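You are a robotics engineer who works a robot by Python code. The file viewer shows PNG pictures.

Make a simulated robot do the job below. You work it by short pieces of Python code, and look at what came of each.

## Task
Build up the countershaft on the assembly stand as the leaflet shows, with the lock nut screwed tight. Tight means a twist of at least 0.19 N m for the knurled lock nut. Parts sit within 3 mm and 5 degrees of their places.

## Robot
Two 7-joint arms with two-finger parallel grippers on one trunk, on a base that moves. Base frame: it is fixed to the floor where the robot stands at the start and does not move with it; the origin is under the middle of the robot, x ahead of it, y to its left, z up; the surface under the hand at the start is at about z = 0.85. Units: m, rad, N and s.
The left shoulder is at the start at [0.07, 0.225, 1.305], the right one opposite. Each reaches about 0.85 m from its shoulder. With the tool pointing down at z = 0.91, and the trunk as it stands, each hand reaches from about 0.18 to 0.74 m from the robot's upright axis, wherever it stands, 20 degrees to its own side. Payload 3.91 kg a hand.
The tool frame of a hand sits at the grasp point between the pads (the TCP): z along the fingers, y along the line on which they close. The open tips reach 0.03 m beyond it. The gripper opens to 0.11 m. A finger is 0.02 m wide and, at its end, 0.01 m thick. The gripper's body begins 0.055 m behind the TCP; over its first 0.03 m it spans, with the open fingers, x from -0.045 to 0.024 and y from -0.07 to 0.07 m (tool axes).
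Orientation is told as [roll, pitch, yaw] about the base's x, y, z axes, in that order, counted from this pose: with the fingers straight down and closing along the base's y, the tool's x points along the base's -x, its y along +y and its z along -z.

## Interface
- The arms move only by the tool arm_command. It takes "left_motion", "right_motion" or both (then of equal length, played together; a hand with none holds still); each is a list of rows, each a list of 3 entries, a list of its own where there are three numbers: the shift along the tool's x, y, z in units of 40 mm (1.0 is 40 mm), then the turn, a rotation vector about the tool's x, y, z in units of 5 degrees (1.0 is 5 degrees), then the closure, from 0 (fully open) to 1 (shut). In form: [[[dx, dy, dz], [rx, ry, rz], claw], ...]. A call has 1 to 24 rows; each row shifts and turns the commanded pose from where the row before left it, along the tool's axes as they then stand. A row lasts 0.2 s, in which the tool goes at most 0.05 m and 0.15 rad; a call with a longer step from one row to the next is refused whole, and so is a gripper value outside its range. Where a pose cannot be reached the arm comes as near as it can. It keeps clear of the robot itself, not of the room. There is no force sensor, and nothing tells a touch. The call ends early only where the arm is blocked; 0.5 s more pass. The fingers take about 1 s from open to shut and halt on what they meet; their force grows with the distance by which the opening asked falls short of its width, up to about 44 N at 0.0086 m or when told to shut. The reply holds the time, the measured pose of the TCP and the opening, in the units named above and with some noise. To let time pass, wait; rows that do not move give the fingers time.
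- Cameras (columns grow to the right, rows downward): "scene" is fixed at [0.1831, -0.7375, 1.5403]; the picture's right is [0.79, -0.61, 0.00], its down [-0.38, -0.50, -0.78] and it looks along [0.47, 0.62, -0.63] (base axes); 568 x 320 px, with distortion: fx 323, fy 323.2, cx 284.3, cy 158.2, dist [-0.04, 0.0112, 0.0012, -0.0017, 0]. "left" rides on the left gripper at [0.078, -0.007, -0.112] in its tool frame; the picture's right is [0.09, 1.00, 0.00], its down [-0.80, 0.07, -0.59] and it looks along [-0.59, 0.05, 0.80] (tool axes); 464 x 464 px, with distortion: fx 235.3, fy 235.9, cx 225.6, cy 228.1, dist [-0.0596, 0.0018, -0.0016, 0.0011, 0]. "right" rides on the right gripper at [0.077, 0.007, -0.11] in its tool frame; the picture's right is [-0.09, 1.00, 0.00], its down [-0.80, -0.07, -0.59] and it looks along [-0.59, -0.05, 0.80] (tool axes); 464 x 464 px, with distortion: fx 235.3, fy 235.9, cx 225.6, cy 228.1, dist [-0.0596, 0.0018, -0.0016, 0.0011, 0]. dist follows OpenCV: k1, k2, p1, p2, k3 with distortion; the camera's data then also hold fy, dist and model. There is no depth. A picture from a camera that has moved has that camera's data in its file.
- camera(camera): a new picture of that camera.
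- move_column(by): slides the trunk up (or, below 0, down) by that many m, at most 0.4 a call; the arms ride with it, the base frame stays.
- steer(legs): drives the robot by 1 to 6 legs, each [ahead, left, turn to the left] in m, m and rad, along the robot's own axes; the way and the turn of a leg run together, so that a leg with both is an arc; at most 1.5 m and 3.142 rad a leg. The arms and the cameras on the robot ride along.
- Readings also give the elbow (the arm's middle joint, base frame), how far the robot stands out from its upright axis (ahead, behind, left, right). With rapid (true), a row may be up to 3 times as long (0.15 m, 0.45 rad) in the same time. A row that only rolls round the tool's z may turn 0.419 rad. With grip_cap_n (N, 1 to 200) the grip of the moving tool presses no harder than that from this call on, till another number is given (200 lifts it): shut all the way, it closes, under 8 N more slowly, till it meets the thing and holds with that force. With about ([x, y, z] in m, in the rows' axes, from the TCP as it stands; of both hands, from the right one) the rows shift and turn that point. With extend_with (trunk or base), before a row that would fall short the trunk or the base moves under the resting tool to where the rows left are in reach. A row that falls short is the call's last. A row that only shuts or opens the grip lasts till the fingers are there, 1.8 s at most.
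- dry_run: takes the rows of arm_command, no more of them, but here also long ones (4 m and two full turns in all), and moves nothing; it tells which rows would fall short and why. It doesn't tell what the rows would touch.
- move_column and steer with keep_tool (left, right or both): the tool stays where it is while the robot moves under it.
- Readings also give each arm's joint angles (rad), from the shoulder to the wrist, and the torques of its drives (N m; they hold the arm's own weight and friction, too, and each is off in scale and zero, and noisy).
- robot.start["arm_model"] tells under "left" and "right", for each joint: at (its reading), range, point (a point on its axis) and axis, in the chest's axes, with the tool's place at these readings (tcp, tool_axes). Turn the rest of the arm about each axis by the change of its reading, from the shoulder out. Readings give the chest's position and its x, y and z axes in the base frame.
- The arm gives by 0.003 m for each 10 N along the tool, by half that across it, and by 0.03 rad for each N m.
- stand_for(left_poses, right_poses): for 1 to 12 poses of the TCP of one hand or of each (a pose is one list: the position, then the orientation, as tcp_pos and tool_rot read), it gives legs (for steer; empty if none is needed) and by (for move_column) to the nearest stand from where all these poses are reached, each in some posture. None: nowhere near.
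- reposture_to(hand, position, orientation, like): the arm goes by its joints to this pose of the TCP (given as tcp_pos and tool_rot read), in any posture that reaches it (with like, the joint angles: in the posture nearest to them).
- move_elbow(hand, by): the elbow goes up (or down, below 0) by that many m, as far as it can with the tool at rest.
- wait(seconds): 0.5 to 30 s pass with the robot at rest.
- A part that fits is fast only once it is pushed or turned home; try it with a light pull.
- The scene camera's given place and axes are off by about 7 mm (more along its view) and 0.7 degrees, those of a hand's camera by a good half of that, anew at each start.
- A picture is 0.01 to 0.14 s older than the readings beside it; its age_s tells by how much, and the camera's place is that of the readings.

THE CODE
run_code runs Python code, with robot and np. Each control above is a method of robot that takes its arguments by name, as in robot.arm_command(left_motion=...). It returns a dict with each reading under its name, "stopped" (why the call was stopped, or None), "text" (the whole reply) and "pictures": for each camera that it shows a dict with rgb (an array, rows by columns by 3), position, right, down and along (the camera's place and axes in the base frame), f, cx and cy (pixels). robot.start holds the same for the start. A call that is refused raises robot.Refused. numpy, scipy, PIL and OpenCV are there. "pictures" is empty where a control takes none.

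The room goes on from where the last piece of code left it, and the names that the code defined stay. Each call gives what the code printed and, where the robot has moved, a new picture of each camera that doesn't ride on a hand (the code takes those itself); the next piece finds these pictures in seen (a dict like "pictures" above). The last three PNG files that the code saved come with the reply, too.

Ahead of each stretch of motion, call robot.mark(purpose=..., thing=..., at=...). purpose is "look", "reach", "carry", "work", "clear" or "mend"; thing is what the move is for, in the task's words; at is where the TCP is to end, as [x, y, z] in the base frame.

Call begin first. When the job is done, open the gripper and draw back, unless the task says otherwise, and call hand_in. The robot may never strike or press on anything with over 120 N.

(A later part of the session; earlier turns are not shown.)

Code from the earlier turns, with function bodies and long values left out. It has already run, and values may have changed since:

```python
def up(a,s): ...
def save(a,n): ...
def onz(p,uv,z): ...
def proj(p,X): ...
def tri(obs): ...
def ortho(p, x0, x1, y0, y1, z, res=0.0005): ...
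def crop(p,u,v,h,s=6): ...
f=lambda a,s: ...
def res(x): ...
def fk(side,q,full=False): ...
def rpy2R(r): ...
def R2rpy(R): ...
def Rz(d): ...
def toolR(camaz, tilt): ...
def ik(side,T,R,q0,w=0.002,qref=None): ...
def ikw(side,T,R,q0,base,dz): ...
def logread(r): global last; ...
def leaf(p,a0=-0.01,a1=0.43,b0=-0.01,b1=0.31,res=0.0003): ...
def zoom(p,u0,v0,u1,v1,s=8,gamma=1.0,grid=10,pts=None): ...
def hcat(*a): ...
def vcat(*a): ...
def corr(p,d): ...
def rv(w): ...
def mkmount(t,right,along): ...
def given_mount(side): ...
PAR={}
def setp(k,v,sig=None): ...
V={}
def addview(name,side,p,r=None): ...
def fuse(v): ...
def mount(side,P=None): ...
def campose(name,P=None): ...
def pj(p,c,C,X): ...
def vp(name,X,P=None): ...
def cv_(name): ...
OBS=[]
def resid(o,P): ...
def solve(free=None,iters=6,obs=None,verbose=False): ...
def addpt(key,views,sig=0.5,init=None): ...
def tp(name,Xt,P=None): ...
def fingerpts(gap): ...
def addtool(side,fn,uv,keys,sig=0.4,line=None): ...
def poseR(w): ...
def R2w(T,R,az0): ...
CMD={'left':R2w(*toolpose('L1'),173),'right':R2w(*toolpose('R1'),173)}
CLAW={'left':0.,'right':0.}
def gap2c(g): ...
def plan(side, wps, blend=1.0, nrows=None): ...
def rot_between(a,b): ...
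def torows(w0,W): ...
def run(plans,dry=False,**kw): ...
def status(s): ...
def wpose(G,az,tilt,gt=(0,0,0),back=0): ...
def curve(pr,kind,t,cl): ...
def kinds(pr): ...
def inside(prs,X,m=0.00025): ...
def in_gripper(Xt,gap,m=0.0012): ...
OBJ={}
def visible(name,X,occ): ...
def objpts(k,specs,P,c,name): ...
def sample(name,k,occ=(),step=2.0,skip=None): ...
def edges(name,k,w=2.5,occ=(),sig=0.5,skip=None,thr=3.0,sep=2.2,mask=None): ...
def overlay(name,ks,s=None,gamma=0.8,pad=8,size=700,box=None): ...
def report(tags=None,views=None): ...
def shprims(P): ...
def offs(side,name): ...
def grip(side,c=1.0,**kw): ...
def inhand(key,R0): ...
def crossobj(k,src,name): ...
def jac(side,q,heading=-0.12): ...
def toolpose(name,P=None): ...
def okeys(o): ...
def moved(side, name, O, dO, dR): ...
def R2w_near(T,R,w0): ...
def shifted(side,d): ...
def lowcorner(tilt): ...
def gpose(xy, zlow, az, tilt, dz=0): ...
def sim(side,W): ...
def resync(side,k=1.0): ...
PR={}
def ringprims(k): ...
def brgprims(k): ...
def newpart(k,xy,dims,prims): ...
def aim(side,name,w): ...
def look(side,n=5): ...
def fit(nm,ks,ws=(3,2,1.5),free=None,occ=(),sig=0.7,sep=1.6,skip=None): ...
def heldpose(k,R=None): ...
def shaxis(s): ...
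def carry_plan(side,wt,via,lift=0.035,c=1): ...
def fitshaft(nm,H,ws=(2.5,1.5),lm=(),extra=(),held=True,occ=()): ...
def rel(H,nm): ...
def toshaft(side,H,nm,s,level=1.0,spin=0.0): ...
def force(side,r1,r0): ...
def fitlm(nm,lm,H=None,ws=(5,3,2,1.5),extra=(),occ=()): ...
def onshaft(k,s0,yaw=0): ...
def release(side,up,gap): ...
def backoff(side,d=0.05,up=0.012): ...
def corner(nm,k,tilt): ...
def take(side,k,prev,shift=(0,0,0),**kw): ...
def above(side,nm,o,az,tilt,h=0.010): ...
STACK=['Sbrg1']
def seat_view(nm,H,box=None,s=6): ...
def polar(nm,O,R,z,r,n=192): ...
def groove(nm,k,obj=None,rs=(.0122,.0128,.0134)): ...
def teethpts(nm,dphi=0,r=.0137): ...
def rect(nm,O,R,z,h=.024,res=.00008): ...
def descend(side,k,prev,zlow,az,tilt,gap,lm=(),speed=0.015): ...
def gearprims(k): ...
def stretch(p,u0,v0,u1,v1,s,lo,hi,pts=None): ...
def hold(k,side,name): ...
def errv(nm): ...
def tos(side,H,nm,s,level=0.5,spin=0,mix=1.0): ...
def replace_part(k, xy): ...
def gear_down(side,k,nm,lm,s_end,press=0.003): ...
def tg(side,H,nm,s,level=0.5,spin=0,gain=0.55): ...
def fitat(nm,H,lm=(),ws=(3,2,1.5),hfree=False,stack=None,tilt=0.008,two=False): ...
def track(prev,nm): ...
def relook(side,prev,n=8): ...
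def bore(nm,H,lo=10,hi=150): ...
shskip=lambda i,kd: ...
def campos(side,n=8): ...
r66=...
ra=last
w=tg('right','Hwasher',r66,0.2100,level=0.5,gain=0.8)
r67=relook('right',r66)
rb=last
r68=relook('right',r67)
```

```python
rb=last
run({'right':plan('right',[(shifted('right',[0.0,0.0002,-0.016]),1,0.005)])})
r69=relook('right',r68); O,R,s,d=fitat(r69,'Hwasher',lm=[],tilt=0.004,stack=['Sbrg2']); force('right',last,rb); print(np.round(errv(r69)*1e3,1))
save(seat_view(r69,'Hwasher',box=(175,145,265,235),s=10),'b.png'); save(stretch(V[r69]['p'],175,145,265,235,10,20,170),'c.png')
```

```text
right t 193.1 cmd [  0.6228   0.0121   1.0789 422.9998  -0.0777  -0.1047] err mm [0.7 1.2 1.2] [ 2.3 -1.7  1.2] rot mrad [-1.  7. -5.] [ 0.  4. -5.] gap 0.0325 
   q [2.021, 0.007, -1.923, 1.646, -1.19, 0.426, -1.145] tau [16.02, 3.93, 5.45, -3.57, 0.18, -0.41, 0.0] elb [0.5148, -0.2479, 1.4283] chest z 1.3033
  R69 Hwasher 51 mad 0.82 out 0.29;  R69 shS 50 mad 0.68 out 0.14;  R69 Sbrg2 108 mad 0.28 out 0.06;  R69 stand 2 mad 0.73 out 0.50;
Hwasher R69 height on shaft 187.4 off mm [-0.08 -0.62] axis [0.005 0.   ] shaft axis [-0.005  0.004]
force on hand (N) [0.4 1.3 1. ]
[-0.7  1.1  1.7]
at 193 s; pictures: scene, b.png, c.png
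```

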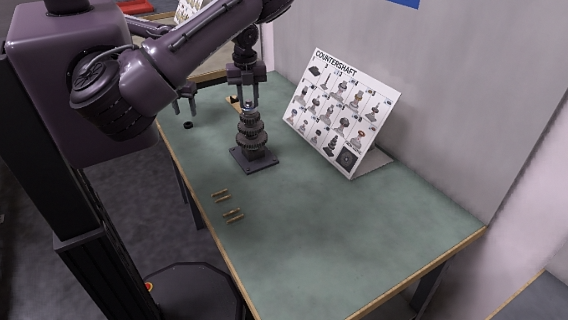

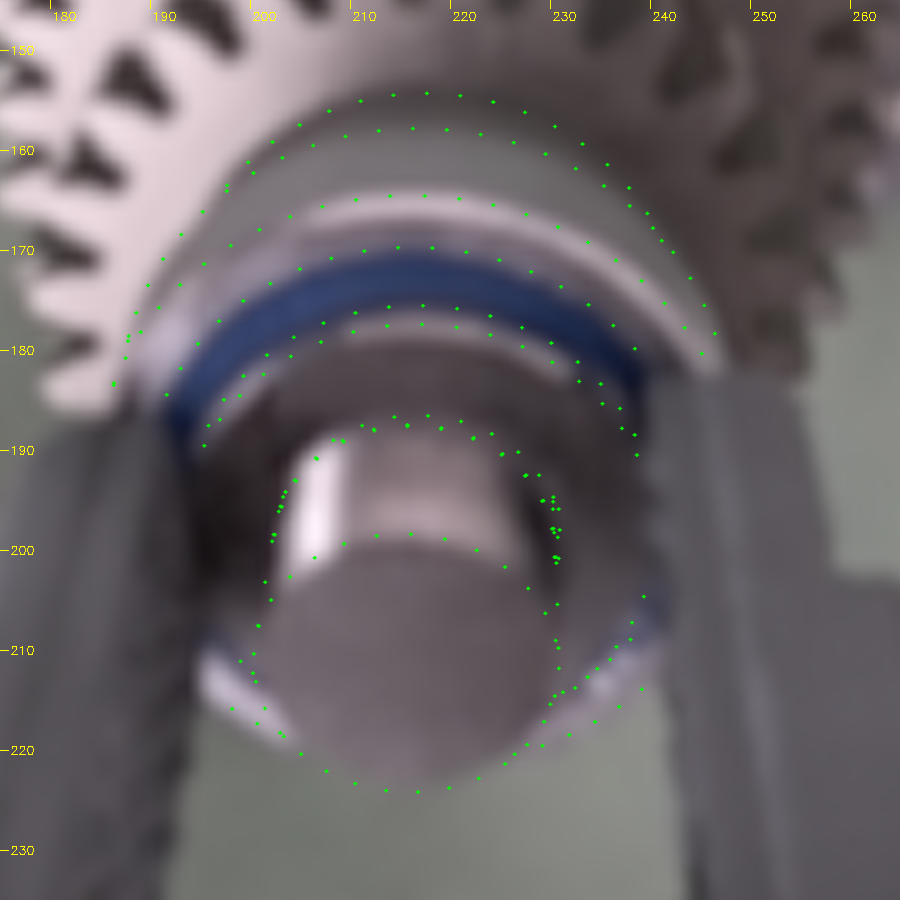

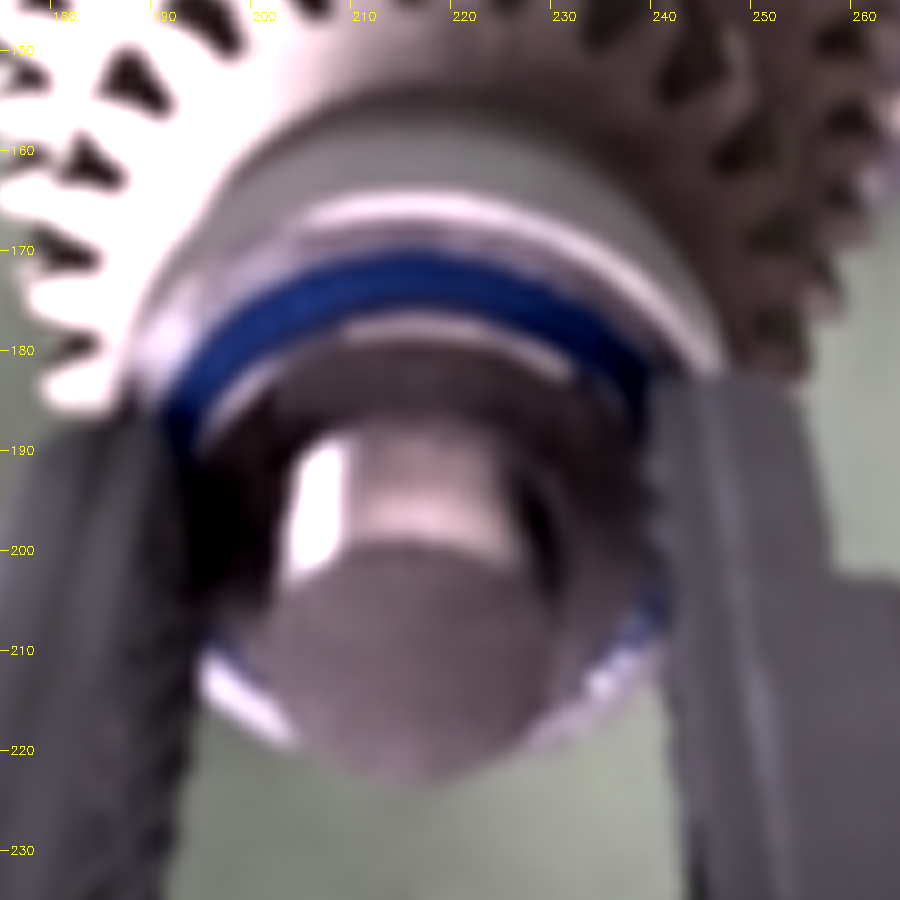

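```python
onshaft('washer',0.187); STACK.append('Swasher')
robot.mark(purpose='clear',thing='steel washer',at=[0.60,-0.11,1.015])
release('right',0,0.054)
r70=relook('right',r69); fitat(r70,None,tilt=0.004,stack=['Sbrg2','Swasher'])
save(seat_view(r70,None,box=(175,145,265,235),s=10),'b.png')
ax=shaxis(0.2)
for az,tilt,dist,z in [(440,85,0.125,1.015),(450,85,0.125,1.015),(440,75,0.12,1.03),(460,80,0.12,1.02)]:
    u=np.array([np.cos(np.radians(az)),np.sin(np.radians(az))])
    wt=np.r_[ax[:2]-dist*u,z,az,tilt,0]
    w1=backoff('right',0.05,0.004); w1[4]=12
    W=plan('right',[(w1,None,0.025),(wt,0.1,0.03)],blend=[1.5])
    print(az,tilt,len(W)); print(np.round(sim('right',W)[::4],2),np.round(sim('right',W)[-1],2)); print(run({'right':W},dry=True)[:300])
```

```text
right t 193.8 cmd [  0.6228   0.0121   1.0789 422.9998  -0.0777  -0.1047] err mm [1.4 1.5 0.5] [ 3.  -0.2 -0.7] rot mrad [-5.  1. -7.] [-5. -0. -5.] gap 0.0543 
   q [2.023, 0.0, -1.925, 1.646, -1.192, 0.421, -1.141] tau [16.13, 3.34, 6.46, -3.17, 0.03, -0.08, -0.04] elb [0.5136, -0.2442, 1.4277] chest z 1.3034
  R70 shS 55 mad 0.61 out 0.20;  R70 Sbrg2 175 mad 0.30 out 0.07;  R70 Swasher 64 mad 0.26 out 0.17;  R70 stand 2 mad 0.63 out 0.00;
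440 85 13
[[ 2.07  0.07 -1.98  1.75 -1.07  0.41 -1.1   0.    0.51 -0.27  1.44]
 [ 1.68  0.73 -1.74  2.15 -0.91 -0.05 -1.46  0.    0.45 -0.44  1.33]
 [ 1.02  1.11 -1.41  2.13 -0.5   0.16 -2.13  0.    0.34 -0.51  1.23]
 [ 0.8   1.1  -1.46  1.86 -0.11  0.71 -2.32  0.    0.32 -0.5   1.2 ]] [ 0.8   1.1  -1.46  1.86 -0.11  0.71 -2.32  0.    0.32 -0.5   1.2 ]
every row is in reach
450 85 13
[[ 2.07  0.07 -1.98  1.75 -1.07  0.4  -1.1   0.    0.51 -0.27  1.44]
 [ 1.67  0.74 -1.74  2.12 -0.9  -0.01 -1.53  0.    0.45 -0.45  1.33]
 [ 1.11  1.05 -1.46  2.01 -0.56  0.31 -2.18  0.    0.36 -0.5   1.23]
 [ 1.    0.98 -1.59  1.68 -0.21  0.91 -2.33  0.    0.37 -0.49  1.21]] [ 1.    0.98 -1.59  1.68 -0.21  0.91 -2.33  0.    0.37 -0.49  1.21]
every row is in reach
440 75 12
[[ 2.07  0.06 -1.98  1.74 -1.07  0.41 -1.1   0.    0.51 -0.26  1.44]
 [ 1.71  0.72 -1.76  2.15 -0.92 -0.02 -1.45  0.    0.46 -0.44  1.34]
 [ 1.07  1.1  -1.42  2.13 -0.55  0.17 -2.11  0.    0.35 -0.5   1.23]] [ 0.87  1.14 -1.4   1.97 -0.31  0.54 -2.3   0.    0.32 -0.51  1.22]
every row is in reach
460 80 13
[[ 2.07  0.07 -1.98  1.75 -1.07  0.4  -1.1   0.    0.51 -0.27  1.44]
 [ 1.7   0.7  -1.76  2.08 -0.91  0.04 -1.57  0.    0.46 -0.44  1.33]
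 [ 1.25  0.95 -1.54  1.91 -0.65  0.4  -2.21  0.    0.39 -0.48  1.25]
 [ 1.23  0.84 -1.76  1.53 -0.33  1.04 -2.36  0.    0.42 -0.46  1.23]] [ 1.23  0.84 -1.76  1.53 -0.33  1.04 -2.36  0.    0.42 -0.46  1.23]
every row is in reach
at 194 s; pictures: scene, b.png
```

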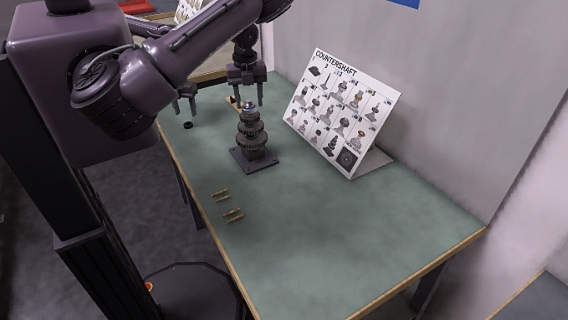

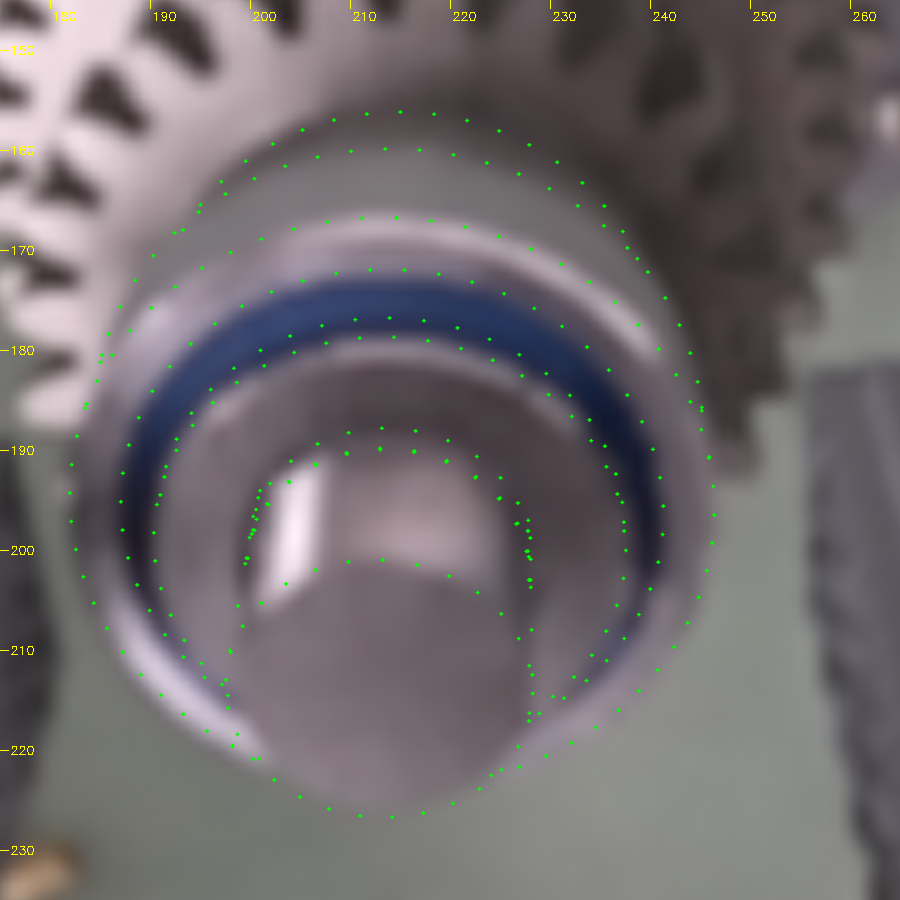

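```python
l48=look('left',8); fit(l48,['nut'],ws=(4,2.5,1.5)); corner(l48,'nut',0)
az,tilt,dist,z=440,85,0.125,1.015
u=np.array([np.cos(np.radians(az)),np.sin(np.radians(az))]); wt=np.r_[ax[:2]-dist*u,z,az,tilt,0]
w1=backoff('right',0.05,0.008); w1[4]=12
WR=plan('right',[(w1,None,0.025),(wt,gap2c(0.09),0.03)],blend=[1.5])
wl=aim('left',l48,gpose(PAR['x_nut'],PAR['tz'][0]+0.004,40,0))
WL=plan('left',[(wl,gap2c(0.050),0.012)],nrows=8); WL=np.vstack([np.r_[CMD['left'],CLAW['left']][None].repeat(len(WR)-len(WL),0),WL])
print(run({'right':WR,'left':WL},dry=True))
robot.mark(purpose='reach',thing='knurled lock nut',at=[float(x) for x in wl[:3]])
run({'right':WR,'left':WL})
l49=look('left',8); fit(l49,['nut'],ws=(5,3,1.5)); corner(l49,'nut',0); rd=last
r71=look('right',12)
save(up(V[r71]['img'],2),'a.png'); save(overlay(l49,['nut'],box=(160,150,300,260),s=6),'b.png')
```

```text
L48 nut 116 mad 0.15 out 0.02;
corner mm [ 2.3  2.  51.6]
every row is in reach
right t 197.5 cmd [  0.5993  -0.1095   1.015  440.      85.       0.    ] err mm [-0.1  0.6  2.8] [ 1.7 -3.1  0.2] rot mrad [ 3.  0. -9.] [ 5. -0. -5.] gap 0.0903 
   q [1.285, 1.058, -2.101, 1.874, 0.3, 0.688, -2.108] tau [12.45, 2.07, 6.25, 3.36, 1.54, 0.49, -0.07] elb [0.3642, -0.5014, 1.2497] chest z 1.3033
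left t 197.5 cmd [ 0.528   0.3309  0.885  39.9854  0.4597  0.2191] err mm [3.1 2.3 1.1] [ 2.2 -0.1  0.4] rot mrad [-2.  6.  1.] [-4.  4.  1.] gap 0.0508 
   q [1.801, 1.553, -2.407, 2.126, -1.038, -0.307, -0.264] tau [6.5, -3.68, 8.94, 0.63, -0.08, 0.22, 0.29] elb [0.3555, 0.5079, 1.2963] chest z 1.3033
  L49 nut 125 mad 0.23 out 0.02;
corner mm [ 0.1 -1.6  4.8]
at 198 s; pictures: scene, a.png, b.png
```

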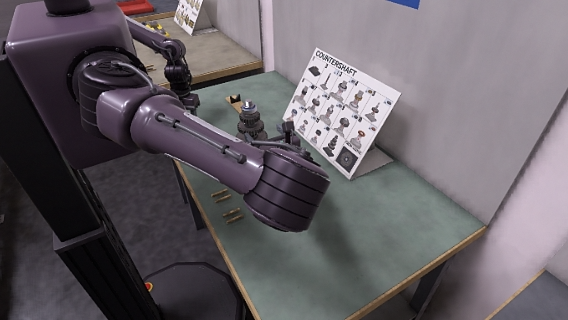

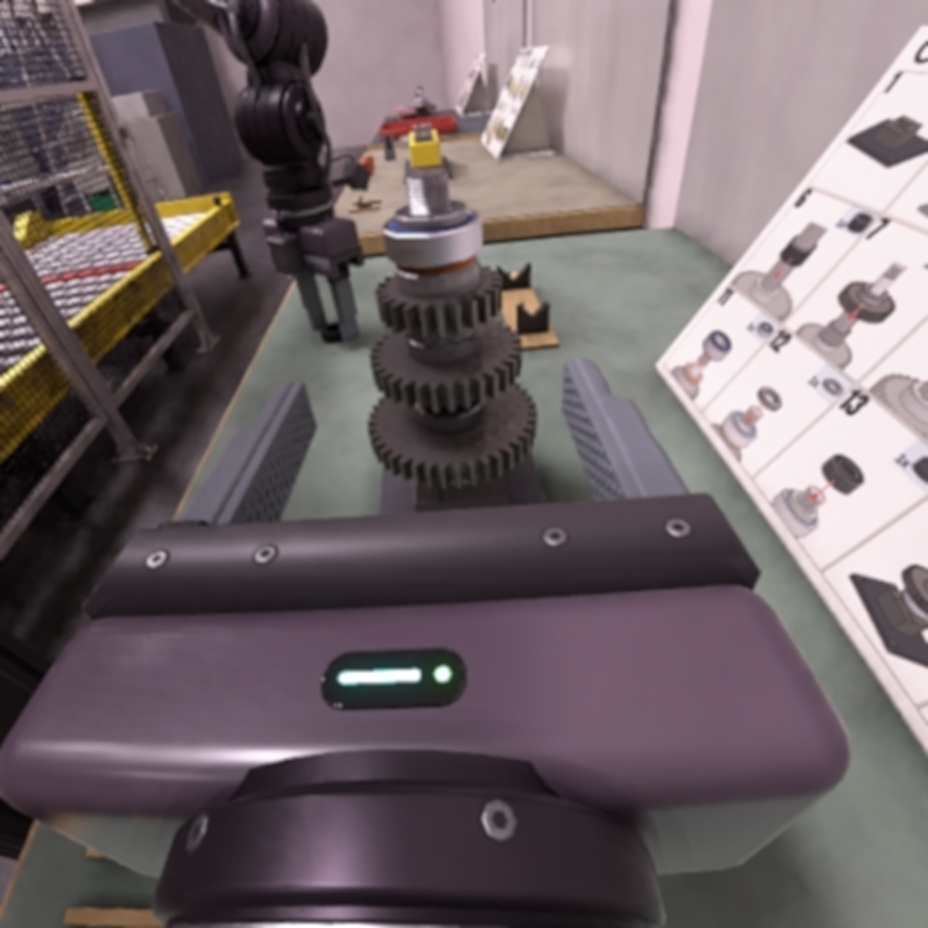

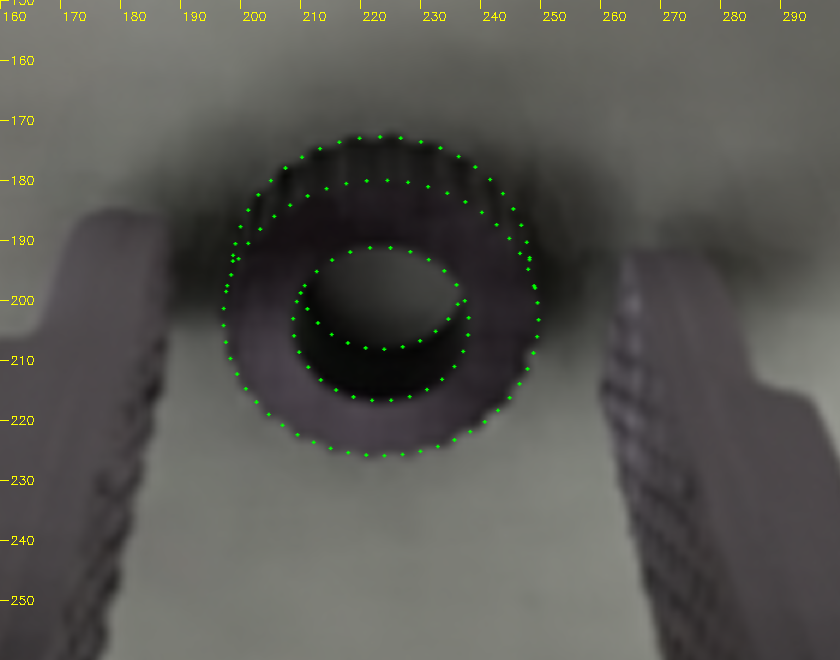

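```python
fit(l49,['nut'],ws=(2,1.5),free=['v_'+l49,'d_nut']); print(PAR['d_nut']); corner(l49,'nut',0)
for k in ['w1','w3','lbl']: print(k,np.round(vp(r71,PAR[k][None])[0]*2+.5,1))
save(up(V[r71]['img'][70:260,160:290],5),'a.png'); save(overlay(r71,['shS','stand']+STACK,box=(160,70,290,260),s=5),'b.png'); save(stretch(V[r71]['p'],185,75,250,150,12,10,220),'c.png')
```

```text
L49 nut 122 mad 0.27 out 0.02;
[0.0175 0.0097 0.0117]
corner mm [ 0.1 -1.7  4.9]
w1 [515.6 348.8]
w3 [560. 346.]
lbl [655.8 367.6]
at 198 s; pictures: a.png, b.png, c.png
```

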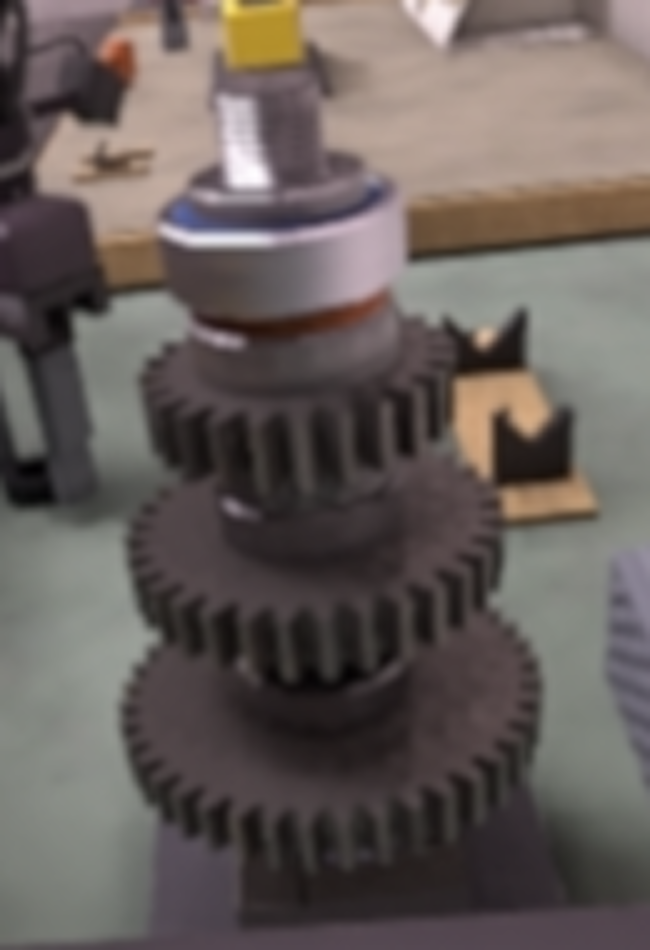

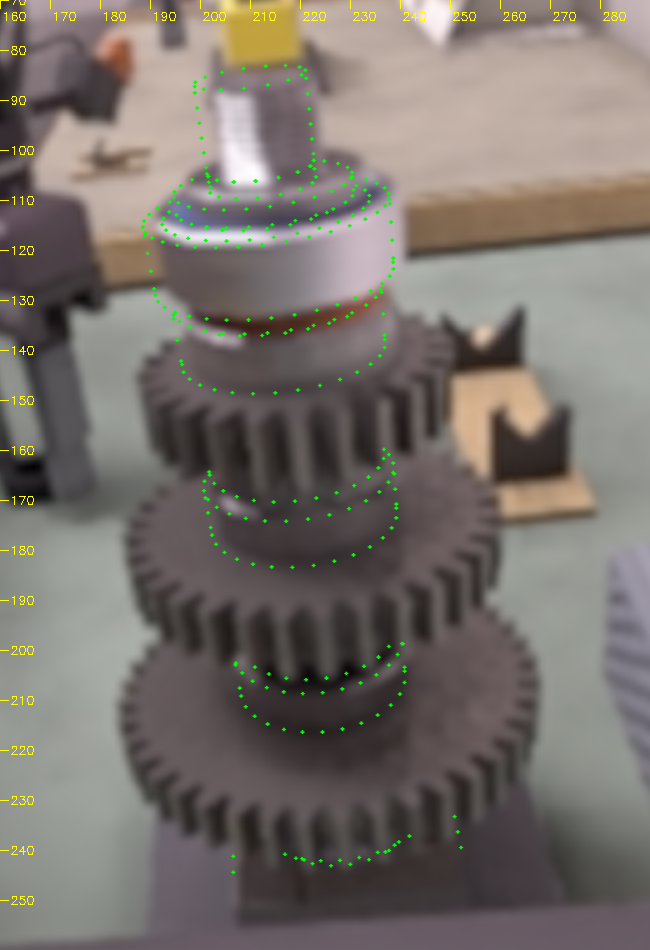

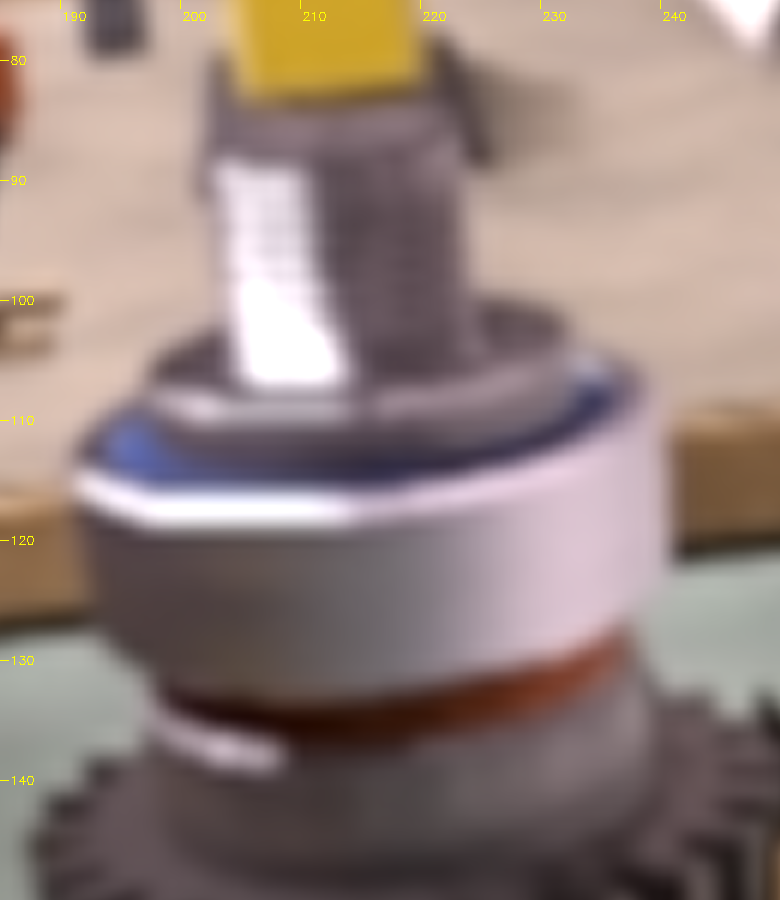

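```python
l50,o=take('left','nut',l49,shift=(0,0.0012,-0.003)); force('left',last,rd); onut=o
save(overlay(l50,['Hnut'],box=(160,150,300,260),s=6),'b.png')
for az0 in (120,140,160):
    wt=above('left',l50,o,az0,0,h=0.009)
    W=plan('left',[(shifted('left',[0.003,-0.003,0.04]),1,0.025),(np.r_[0.585,0.20,1.09,40+(az0-40)*0.6,0,0],1,0.04),(wt+np.r_[-0.005,0.025,0.018,-6,0,0],1,0.03),(wt,1,0.015)],blend=[1,2,0.8])
    print(az0,len(W),np.round(wt,4)); S=sim('left',W); print(np.round(S[::4],2),np.round(S[-1],2)); print(run({'left':W},dry=True)[:400])
```

```text
left t 198.9 cmd [ 0.528   0.3321  0.882  39.9854  0.4597  0.2191] err mm [ 3.7 -0.1  0.6] [ 2.2 -0.4 -0.6] rot mrad [-1.  0.  3.] [-3.  0.  2.] gap 0.0341 
   q [1.789, 1.552, -2.41, 2.122, -1.019, -0.316, -0.269] tau [6.06, -3.27, 8.91, 0.95, -0.08, 0.18, 0.26] elb [0.353, 0.5097, 1.2949] chest z 1.3033
  L50 Hnut 106 mad 0.29 out 0.04;
in hand [ 0.0008 -0.0001  0.0313] axis [ 0. -0.  1.]
force on hand (N) [ 0.9  0.  -0.6]
120 16 [  0.6182   0.014    1.1105 120.       0.       0.    ]
[[ 1.3   1.56 -1.89  2.14 -1.07 -0.31 -0.25  0.    0.35  0.51  1.29]
 [ 1.56  1.42 -1.71  2.3  -1.46 -0.1   0.54  0.    0.4   0.5   1.3 ]
 [ 2.28  0.93 -2.17  2.28 -1.3   0.3   1.43  0.    0.48  0.43  1.42]
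 [ 2.27  0.51 -2.08  2.08 -1.16  0.47  2.01  0.    0.52  0.32  1.47]] [ 2.21  0.38 -2.06  1.97 -1.13  0.46  2.2   0.    0.54  0.28  1.47]
every row is in reach
140 18 [  0.6184   0.0142   1.1105 140.       0.       0.    ]
[[ 1.3   1.56 -1.89  2.14 -1.07 -0.31 -0.25  0.    0.35  0.51  1.29]
 [ 1.34  1.46 -1.55  2.29 -1.43 -0.16  0.47  0.    0.38  0.5   1.29]
 [ 2.2   1.13 -2.17  2.32 -1.39  0.18  1.3   0.    0.45  0.46  1.38]
 [ 2.28  0.69 -2.12  2.19 -1.22  0.4   2.06  0.    0.51  0.37  1.45]
 [ 2.21  0.41 -2.04  1.99 -1.15  0.46  2.51  0.    0.54  0.29  1.47]] [ 2.19  0.39 -2.04  1.97 -1.15  0.45  2.54  0.    0.54  0.28  1.46]
every row is in reach
160 20 [  0.6185   0.0144   1.1105 160.       0.       0.    ]
[[ 1.3   1.56 -1.89  2.14 -1.06 -0.31 -0.25  0.    0.35  0.51  1.29]
 [ 1.21  1.49 -1.46  2.28 -1.4  -0.18  0.42  0.    0.37  0.51  1.29]
 [ 2.07  1.25 -2.1   2.32 -1.43  0.07  1.21  0.    0.43  0.48  1.35]
 [ 2.28  0.9  -2.17  2.27 -1.29  0.32  1.97  0.    0.48  0.42  1.43]
 [ 2.25  0.51 -2.05  2.06 -1.19  0.46  2.68  0.    0.53  0.32  1.47]] [ 2.16  0.4  -2.01  1.97 -1.18  0.43  2.87  0.    0.55  0.29  1.46]
every row is in reach
at 199 s; pictures: scene, b.png
```

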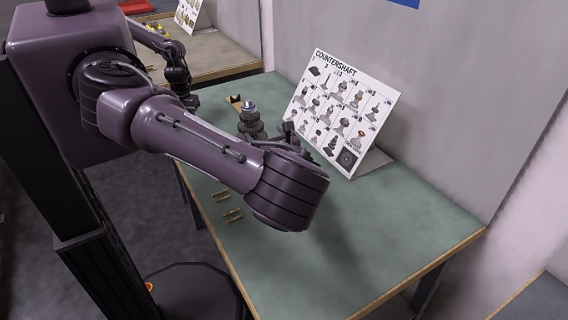

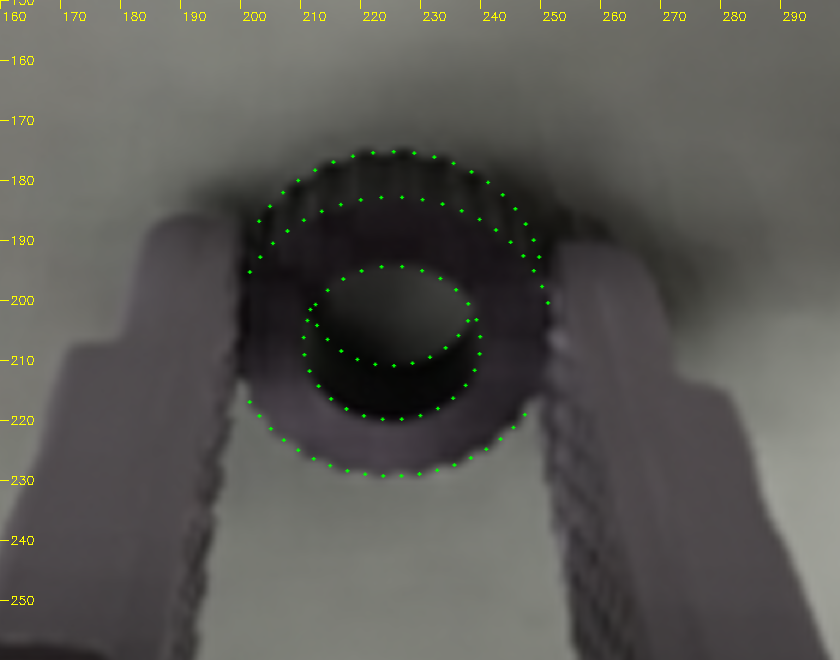

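```python
az0=155
wt=above('left',l50,onut,az0,0,h=0.009)
W=plan('left',[(shifted('left',[0.003,-0.003,0.04])+np.r_[0,0,0,8,0,0],1,0.025),(np.r_[0.592,0.19,1.09,40+(az0-40)*0.6,0,0],1,0.04),(wt+np.r_[-0.004,0.025,0.018,-7,0,0],1,0.03),(wt,1,0.015)],blend=[1,2,0.8])
t=run({'left':W},dry=True); print(len(W),t)
if 'every row' in t:
    robot.mark(purpose='carry',thing='knurled lock nut',at=[float(x) for x in wt[:3]-[0,0,0.01]])
    run({'left':W}); ra=last
    l51=look('left',8); r72=look('right',10)
    save(up(V[l51]['img'],2),'a.png'); save(seat_view(l51,'Hnut',box=(155,100,295,240)),'b.png'); save(up(V[r72]['img'][20:150,150:280],7),'c.png')
```

```text
18 every row is in reach
left t 203.7 cmd [  0.6185   0.0144   1.1105 155.       0.       0.    ] err mm [2.7 3.4 1.1] [2.1 2.1 1.2] rot mrad [-4. -0. -4.] [-3. -2. -3.] gap 0.0341 
   q [2.133, 0.438, -1.951, 1.979, -1.246, 0.41, 2.763] tau [13.55, -0.42, 10.11, -4.12, 0.03, 0.17, 0.24] elb [0.5484, 0.2951, 1.447] chest z 1.3028
at 204 s; pictures: scene, a.png, b.png, c.png
```

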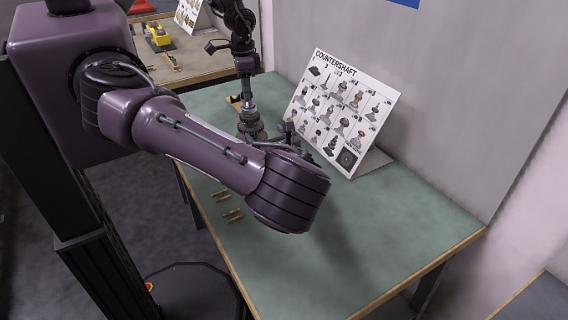

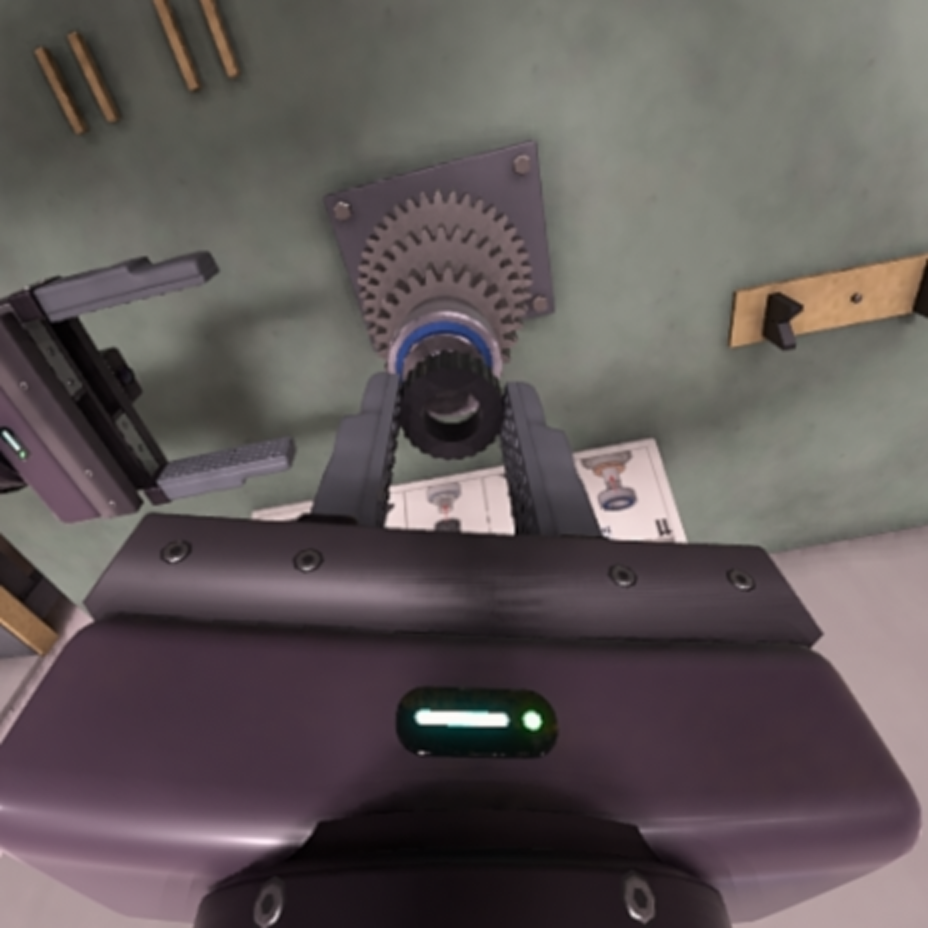

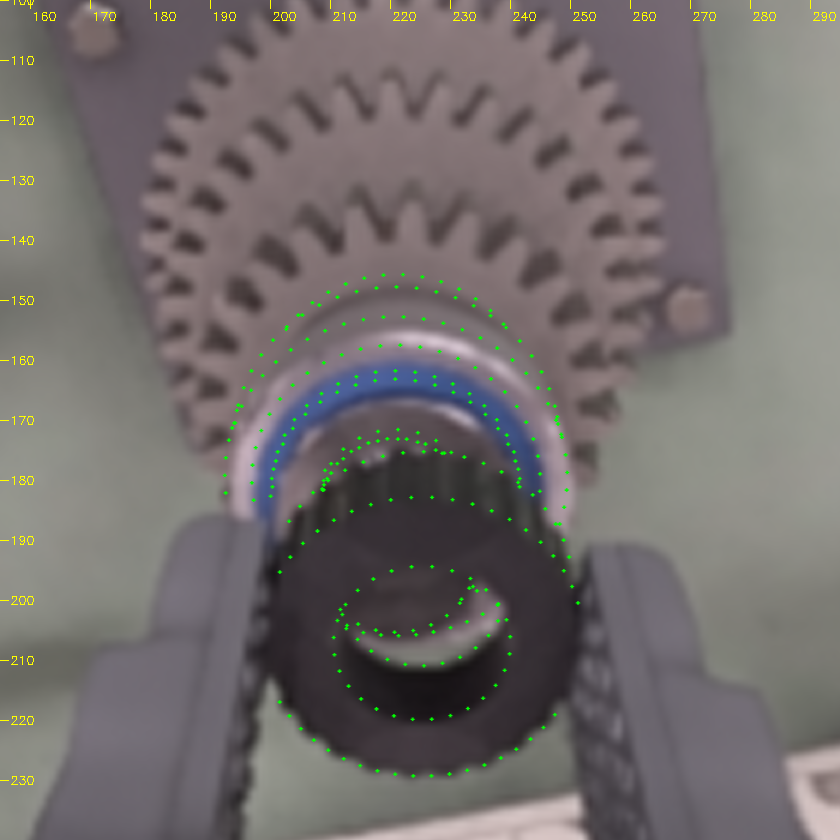

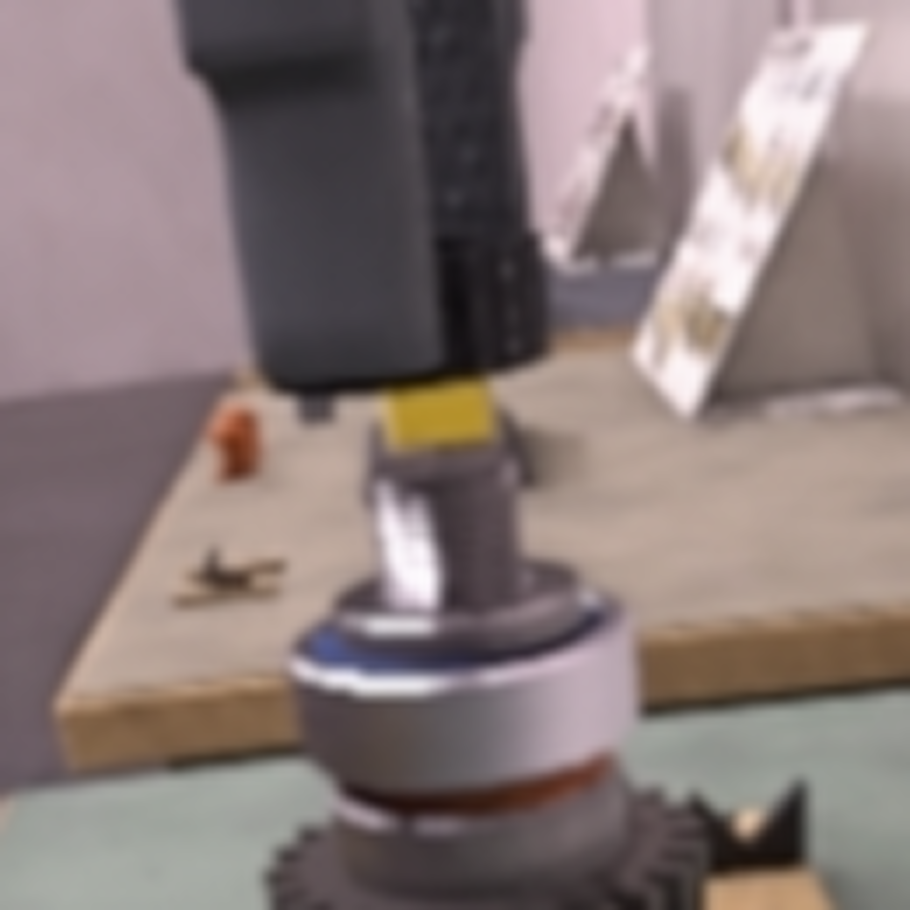

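```python
pts=dict(pA=(325,196),pB=(536,142),pC=(554,312),w1=(734,292),w3=(729,347),lbl=(654,438))
for k,uv in pts.items():
    p=np.round(vp(l51,PAR[k][None])[0]*2+.5,1); print(k,p,uv)
    if np.linalg.norm(p-uv)<9: addpt(k,{l51:f(uv,2)},0.8)
solve(free=['v_'+l51],iters=4,obs=[o for o in OBS if o['view']==l51])
O,R,s,d=fitat(l51,'Hnut',lm=[],ws=(4,2.5,1.5),tilt=0.004,stack=['Sbrg2','Swasher']); print(np.round(errv(l51)*1e3,1))
save(seat_view(l51,'Hnut',box=(180,140,275,235),s=9),'b.png')
for nm in (r71,r72):
    addpt('w3',{nm:f((558,346),2)},1.0); addpt('lbl',{nm:f((656,367),2)},1.0)
    fit(nm,['Sbrg2','Swasher','Scopper','Sg3','Sg2','Sg1','shS'],ws=(4,2.5,1.5),occ=STACK)
save(overlay(r72,['shS']+STACK,box=(160,40,270,160),s=7),'c.png')
```

```text
pA [320.8 196.9] (325, 196)
pB [533.4 139.5] (536, 142)
pC [553.6 311.9] (554, 312)
w1 [734.6 292.2] (734, 292)
w3 [728.  346.8] (729, 347)
lbl [652.  437.7] (654, 438)
  L51 Hnut 122 mad 0.37 out 0.03;  L51 shS 19 mad 0.33 out 0.05;  L51 Sbrg2 113 mad 0.27 out 0.05;  L51 Swasher 13 mad 0.40 out 0.08;
Hnut L51 height on shaft 221.3 off mm [-3.29  4.07] axis [-0.008  0.005] shaft axis [-0.     0.002]
[1.5 2.3 3.7]
  R71 Sbrg2 71 mad 0.74 out 0.28;  R71 Swasher 48 mad 0.71 out 0.25;  R71 Scopper 11 mad 0.43 out 0.00;  R71 Sg3 43 mad 0.41 out 0.05;  R71 Sg2 36 mad 0.59 out 0.14;  R71 Sg1 28 mad 0.90 out 0.36;  R71 shS 42 mad 0.52 out 0.07;
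  R72 Sbrg2 78 mad 0.64 out 0.23;  R72 Swasher 52 mad 0.85 out 0.38;  R72 Scopper 11 mad 0.24 out 0.00;  R72 Sg3 41 mad 0.51 out 0.05;  R72 Sg2 38 mad 0.58 out 0.11;  R72 Sg1 31 mad 0.74 out 0.19;  R72 shS 41 mad 0.51 out 0.15;
at 204 s; pictures: b.png, c.png
```

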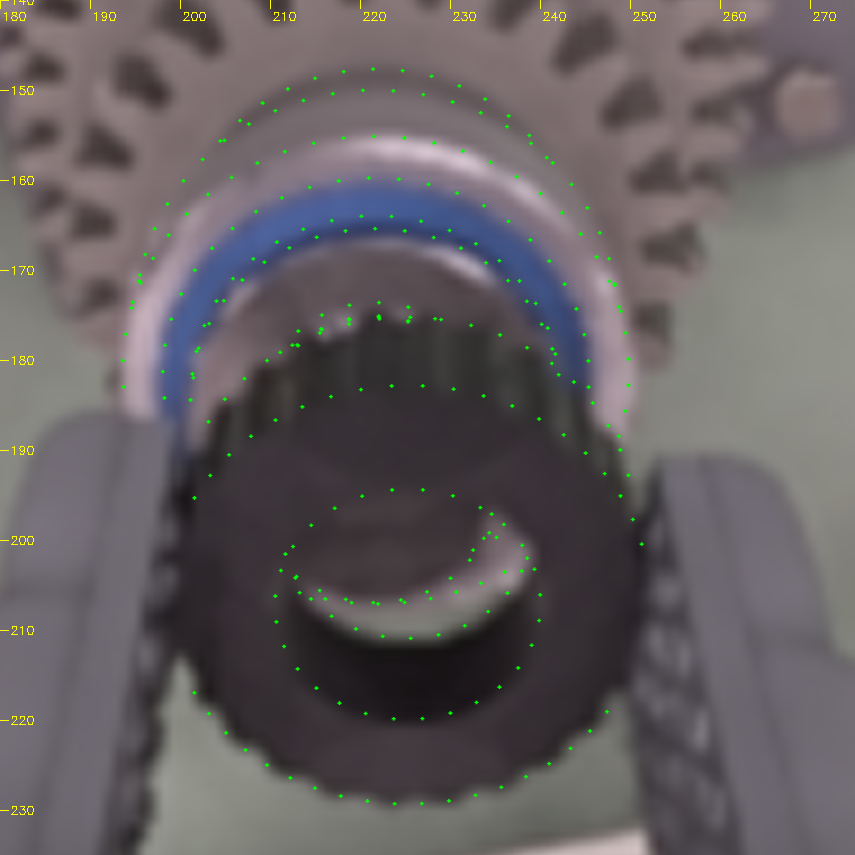

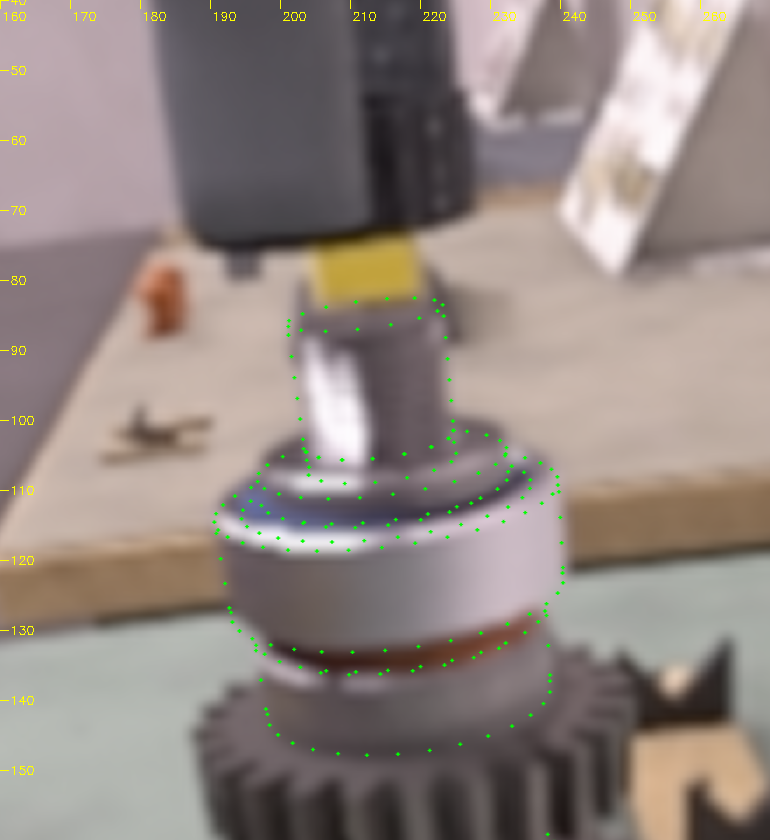

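```python
setp('f_nut',[0,0,0],[.003,.003,.003]); LV=[l51]
def fpose(P,v):
    O,R=OBJ['Hnut']['pose'](P,LV[0]); return O+P['f_nut'],R
OBJ['Fnut']=dict(pose=fpose,prims=PR['nut'],keys=['f_nut'])
save(overlay(r72,['Fnut','shS']+STACK,box=(175,40,245,120),s=11),'c.png'); print(np.round(PAR['v_'+r72]*1e3,1),np.round(PAR['v_'+l51]*1e3,1))
```

```text
[-0.5 -1.2  0.1  0.7  2.9 -0.6] [-1.  -0.5  1.5 -1.6  0.2  0.2]
at 204 s; pictures: c.png
```

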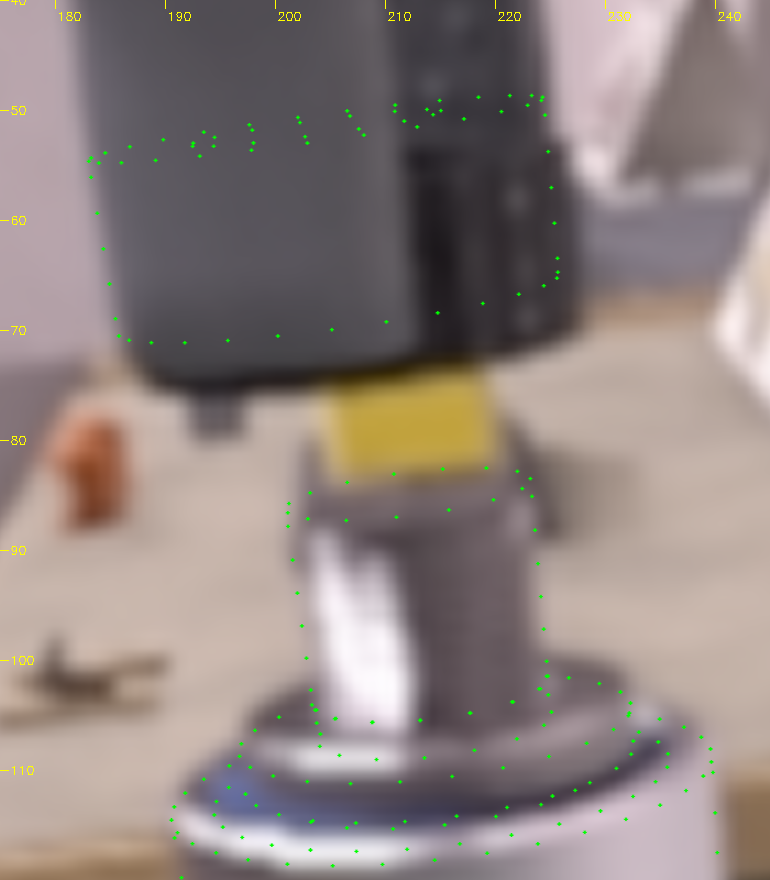

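```python
setp('f_nut',[0.003],[.004])
def fpose(P,v):
    O,R=OBJ['Hnut']['pose'](P,LV[0]); c=campose(LV[0])[0]; e=(O-c)/np.linalg.norm(O-c); return O+e*P['f_nut'][0],R
OBJ['Fnut']=dict(pose=fpose,prims=PR['nut'],keys=['f_nut'])
def both(lv,rv_,init=0.0,u0=213):
    LV[0]=lv; OBS[:]=[o for o in OBS if o['tag']!='Fnut']; PAR['f_nut'][0]=init
    for w_ in (3,2,1.5):
        edges(rv_,'Fnut',w_,sig=0.7,sep=0.5,mask=lambda uv:uv[:,0]>u0,skip=lambda i,kd:kd.startswith('ci') or kd=='cot')
        solve(free=['f_nut'],iters=3,obs=[o for o in OBS if o['tag']=='Fnut'])
    OBS[:]=[o for o in OBS if o['tag']!='Fnut']
    print('along sight mm',np.round(PAR['f_nut']*1e3,1)); return rel('Fnut',rv_)
O,R,s,d=both(l51,r72,0.0035)
save(overlay(r72,['Fnut','shS']+STACK,box=(175,40,245,120),s=11),'c.png')
def nutgoal(O,R,s_to,gain,level=0.0):
    Os,Rs=OBJ['shS']['pose'](PAR,0); s=(O-Os)@Rs[:,2]; d=O-Os-Rs[:,2]*s; c=CMD['left']
    dR=rv(np.cross(R[:,2],Rs[:,2])*level); o=poseR(c)@PAR['h_nut'][:3]
    return R2w_near(c[:3]-gain*d+Rs[:,2]*(s_to-s)+o-dR@o,dR@poseR(c),c)
print(nutgoal(O,R,0.2098,0.8,0.5)-CMD['left'])
```

```text
along sight mm [4.3]
Fnut R72 height on shaft 217.6 off mm [-1.35  3.37] axis [-0.008  0.005] shaft axis [-0.     0.002]
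[ 0.0012 -0.0028 -0.0078 -0.0006  0.2262  0.0172]
at 204 s; pictures: c.png
```

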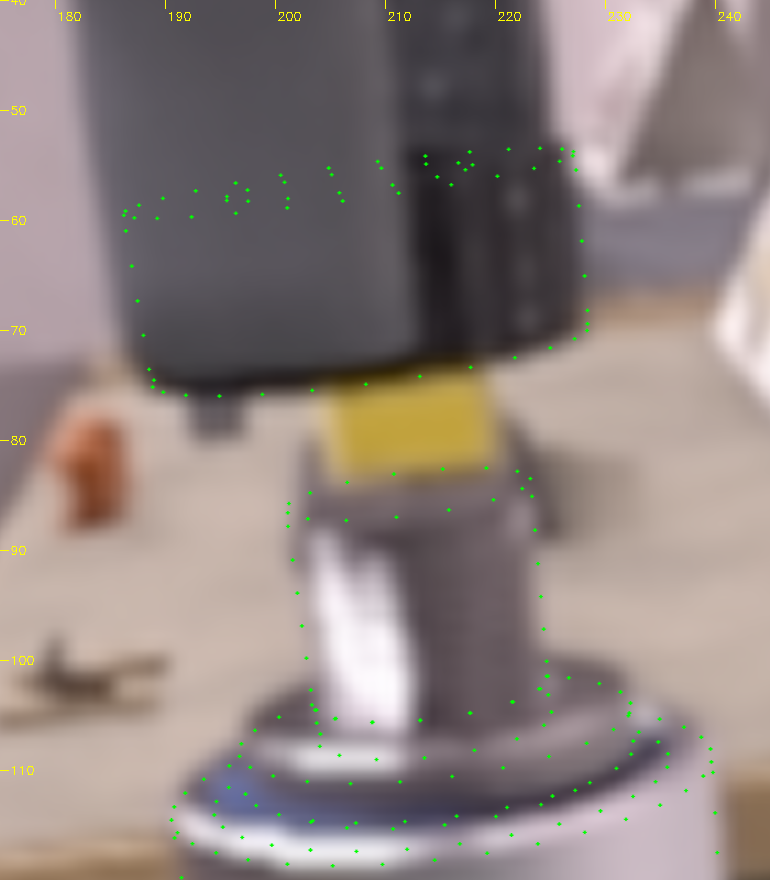

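```python
w=nutgoal(O,R,0.2098,0.8,0.0); w[3:]=[155,0,0]
run({'left':plan('left',[(w,1,0.006)])}); rb=last
l52=relook('left',l51); r73=relook('right',r72)
fitat(l52,'Hnut',lm=[],ws=(3,2,1.5),tilt=0.004,stack=['Sbrg2','Swasher'])
fit(r73,['Sbrg2','Swasher','Scopper','Sg3','Sg2','Sg1'],ws=(2.5,1.5),occ=STACK+['shS'])
O,R,s,d=both(l52,r73,0.003)
save(seat_view(l52,'Hnut',box=(180,140,275,235),s=9),'b.png'); save(overlay(r73,['Fnut','shS']+STACK,box=(175,50,245,130),s=11),'c.png')
```

```text
left t 204.6 cmd [  0.6196   0.0117   1.1027 155.       0.       0.    ] err mm [2.1 2.5 1.8] [1.7 1.4 0.5] rot mrad [-4. -0. -4.] [-5. -1. -1.] gap 0.0341 
   q [2.114, 0.424, -1.958, 1.965, -1.236, 0.393, 2.765] tau [13.99, -0.72, 10.92, -3.96, -0.05, 0.16, 0.34] elb [0.5514, 0.2919, 1.4425] chest z 1.3028
  L52 Hnut 126 mad 0.37 out 0.07;  L52 shS 16 mad 0.24 out 0.00;  L52 Sbrg2 115 mad 0.23 out 0.03;  L52 Swasher 11 mad 0.36 out 0.18;
Hnut L52 height on shaft 213.7 off mm [-1.74  0.71] axis [-0.007  0.006] shaft axis [-0.002  0.002]
  R73 Sbrg2 77 mad 0.63 out 0.21;  R73 Swasher 52 mad 0.68 out 0.35;  R73 Scopper 11 mad 0.26 out 0.00;  R73 Sg3 40 mad 0.54 out 0.03;  R73 Sg2 33 mad 0.38 out 0.12;  R73 Sg1 32 mad 0.87 out 0.31;
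along sight mm [5.1]
Fnut R73 height on shaft 209.2 off mm [ 0.56 -0.13] axis [-0.007  0.006] shaft axis [-0.002  0.002]
at 205 s; pictures: scene, b.png, c.png
```

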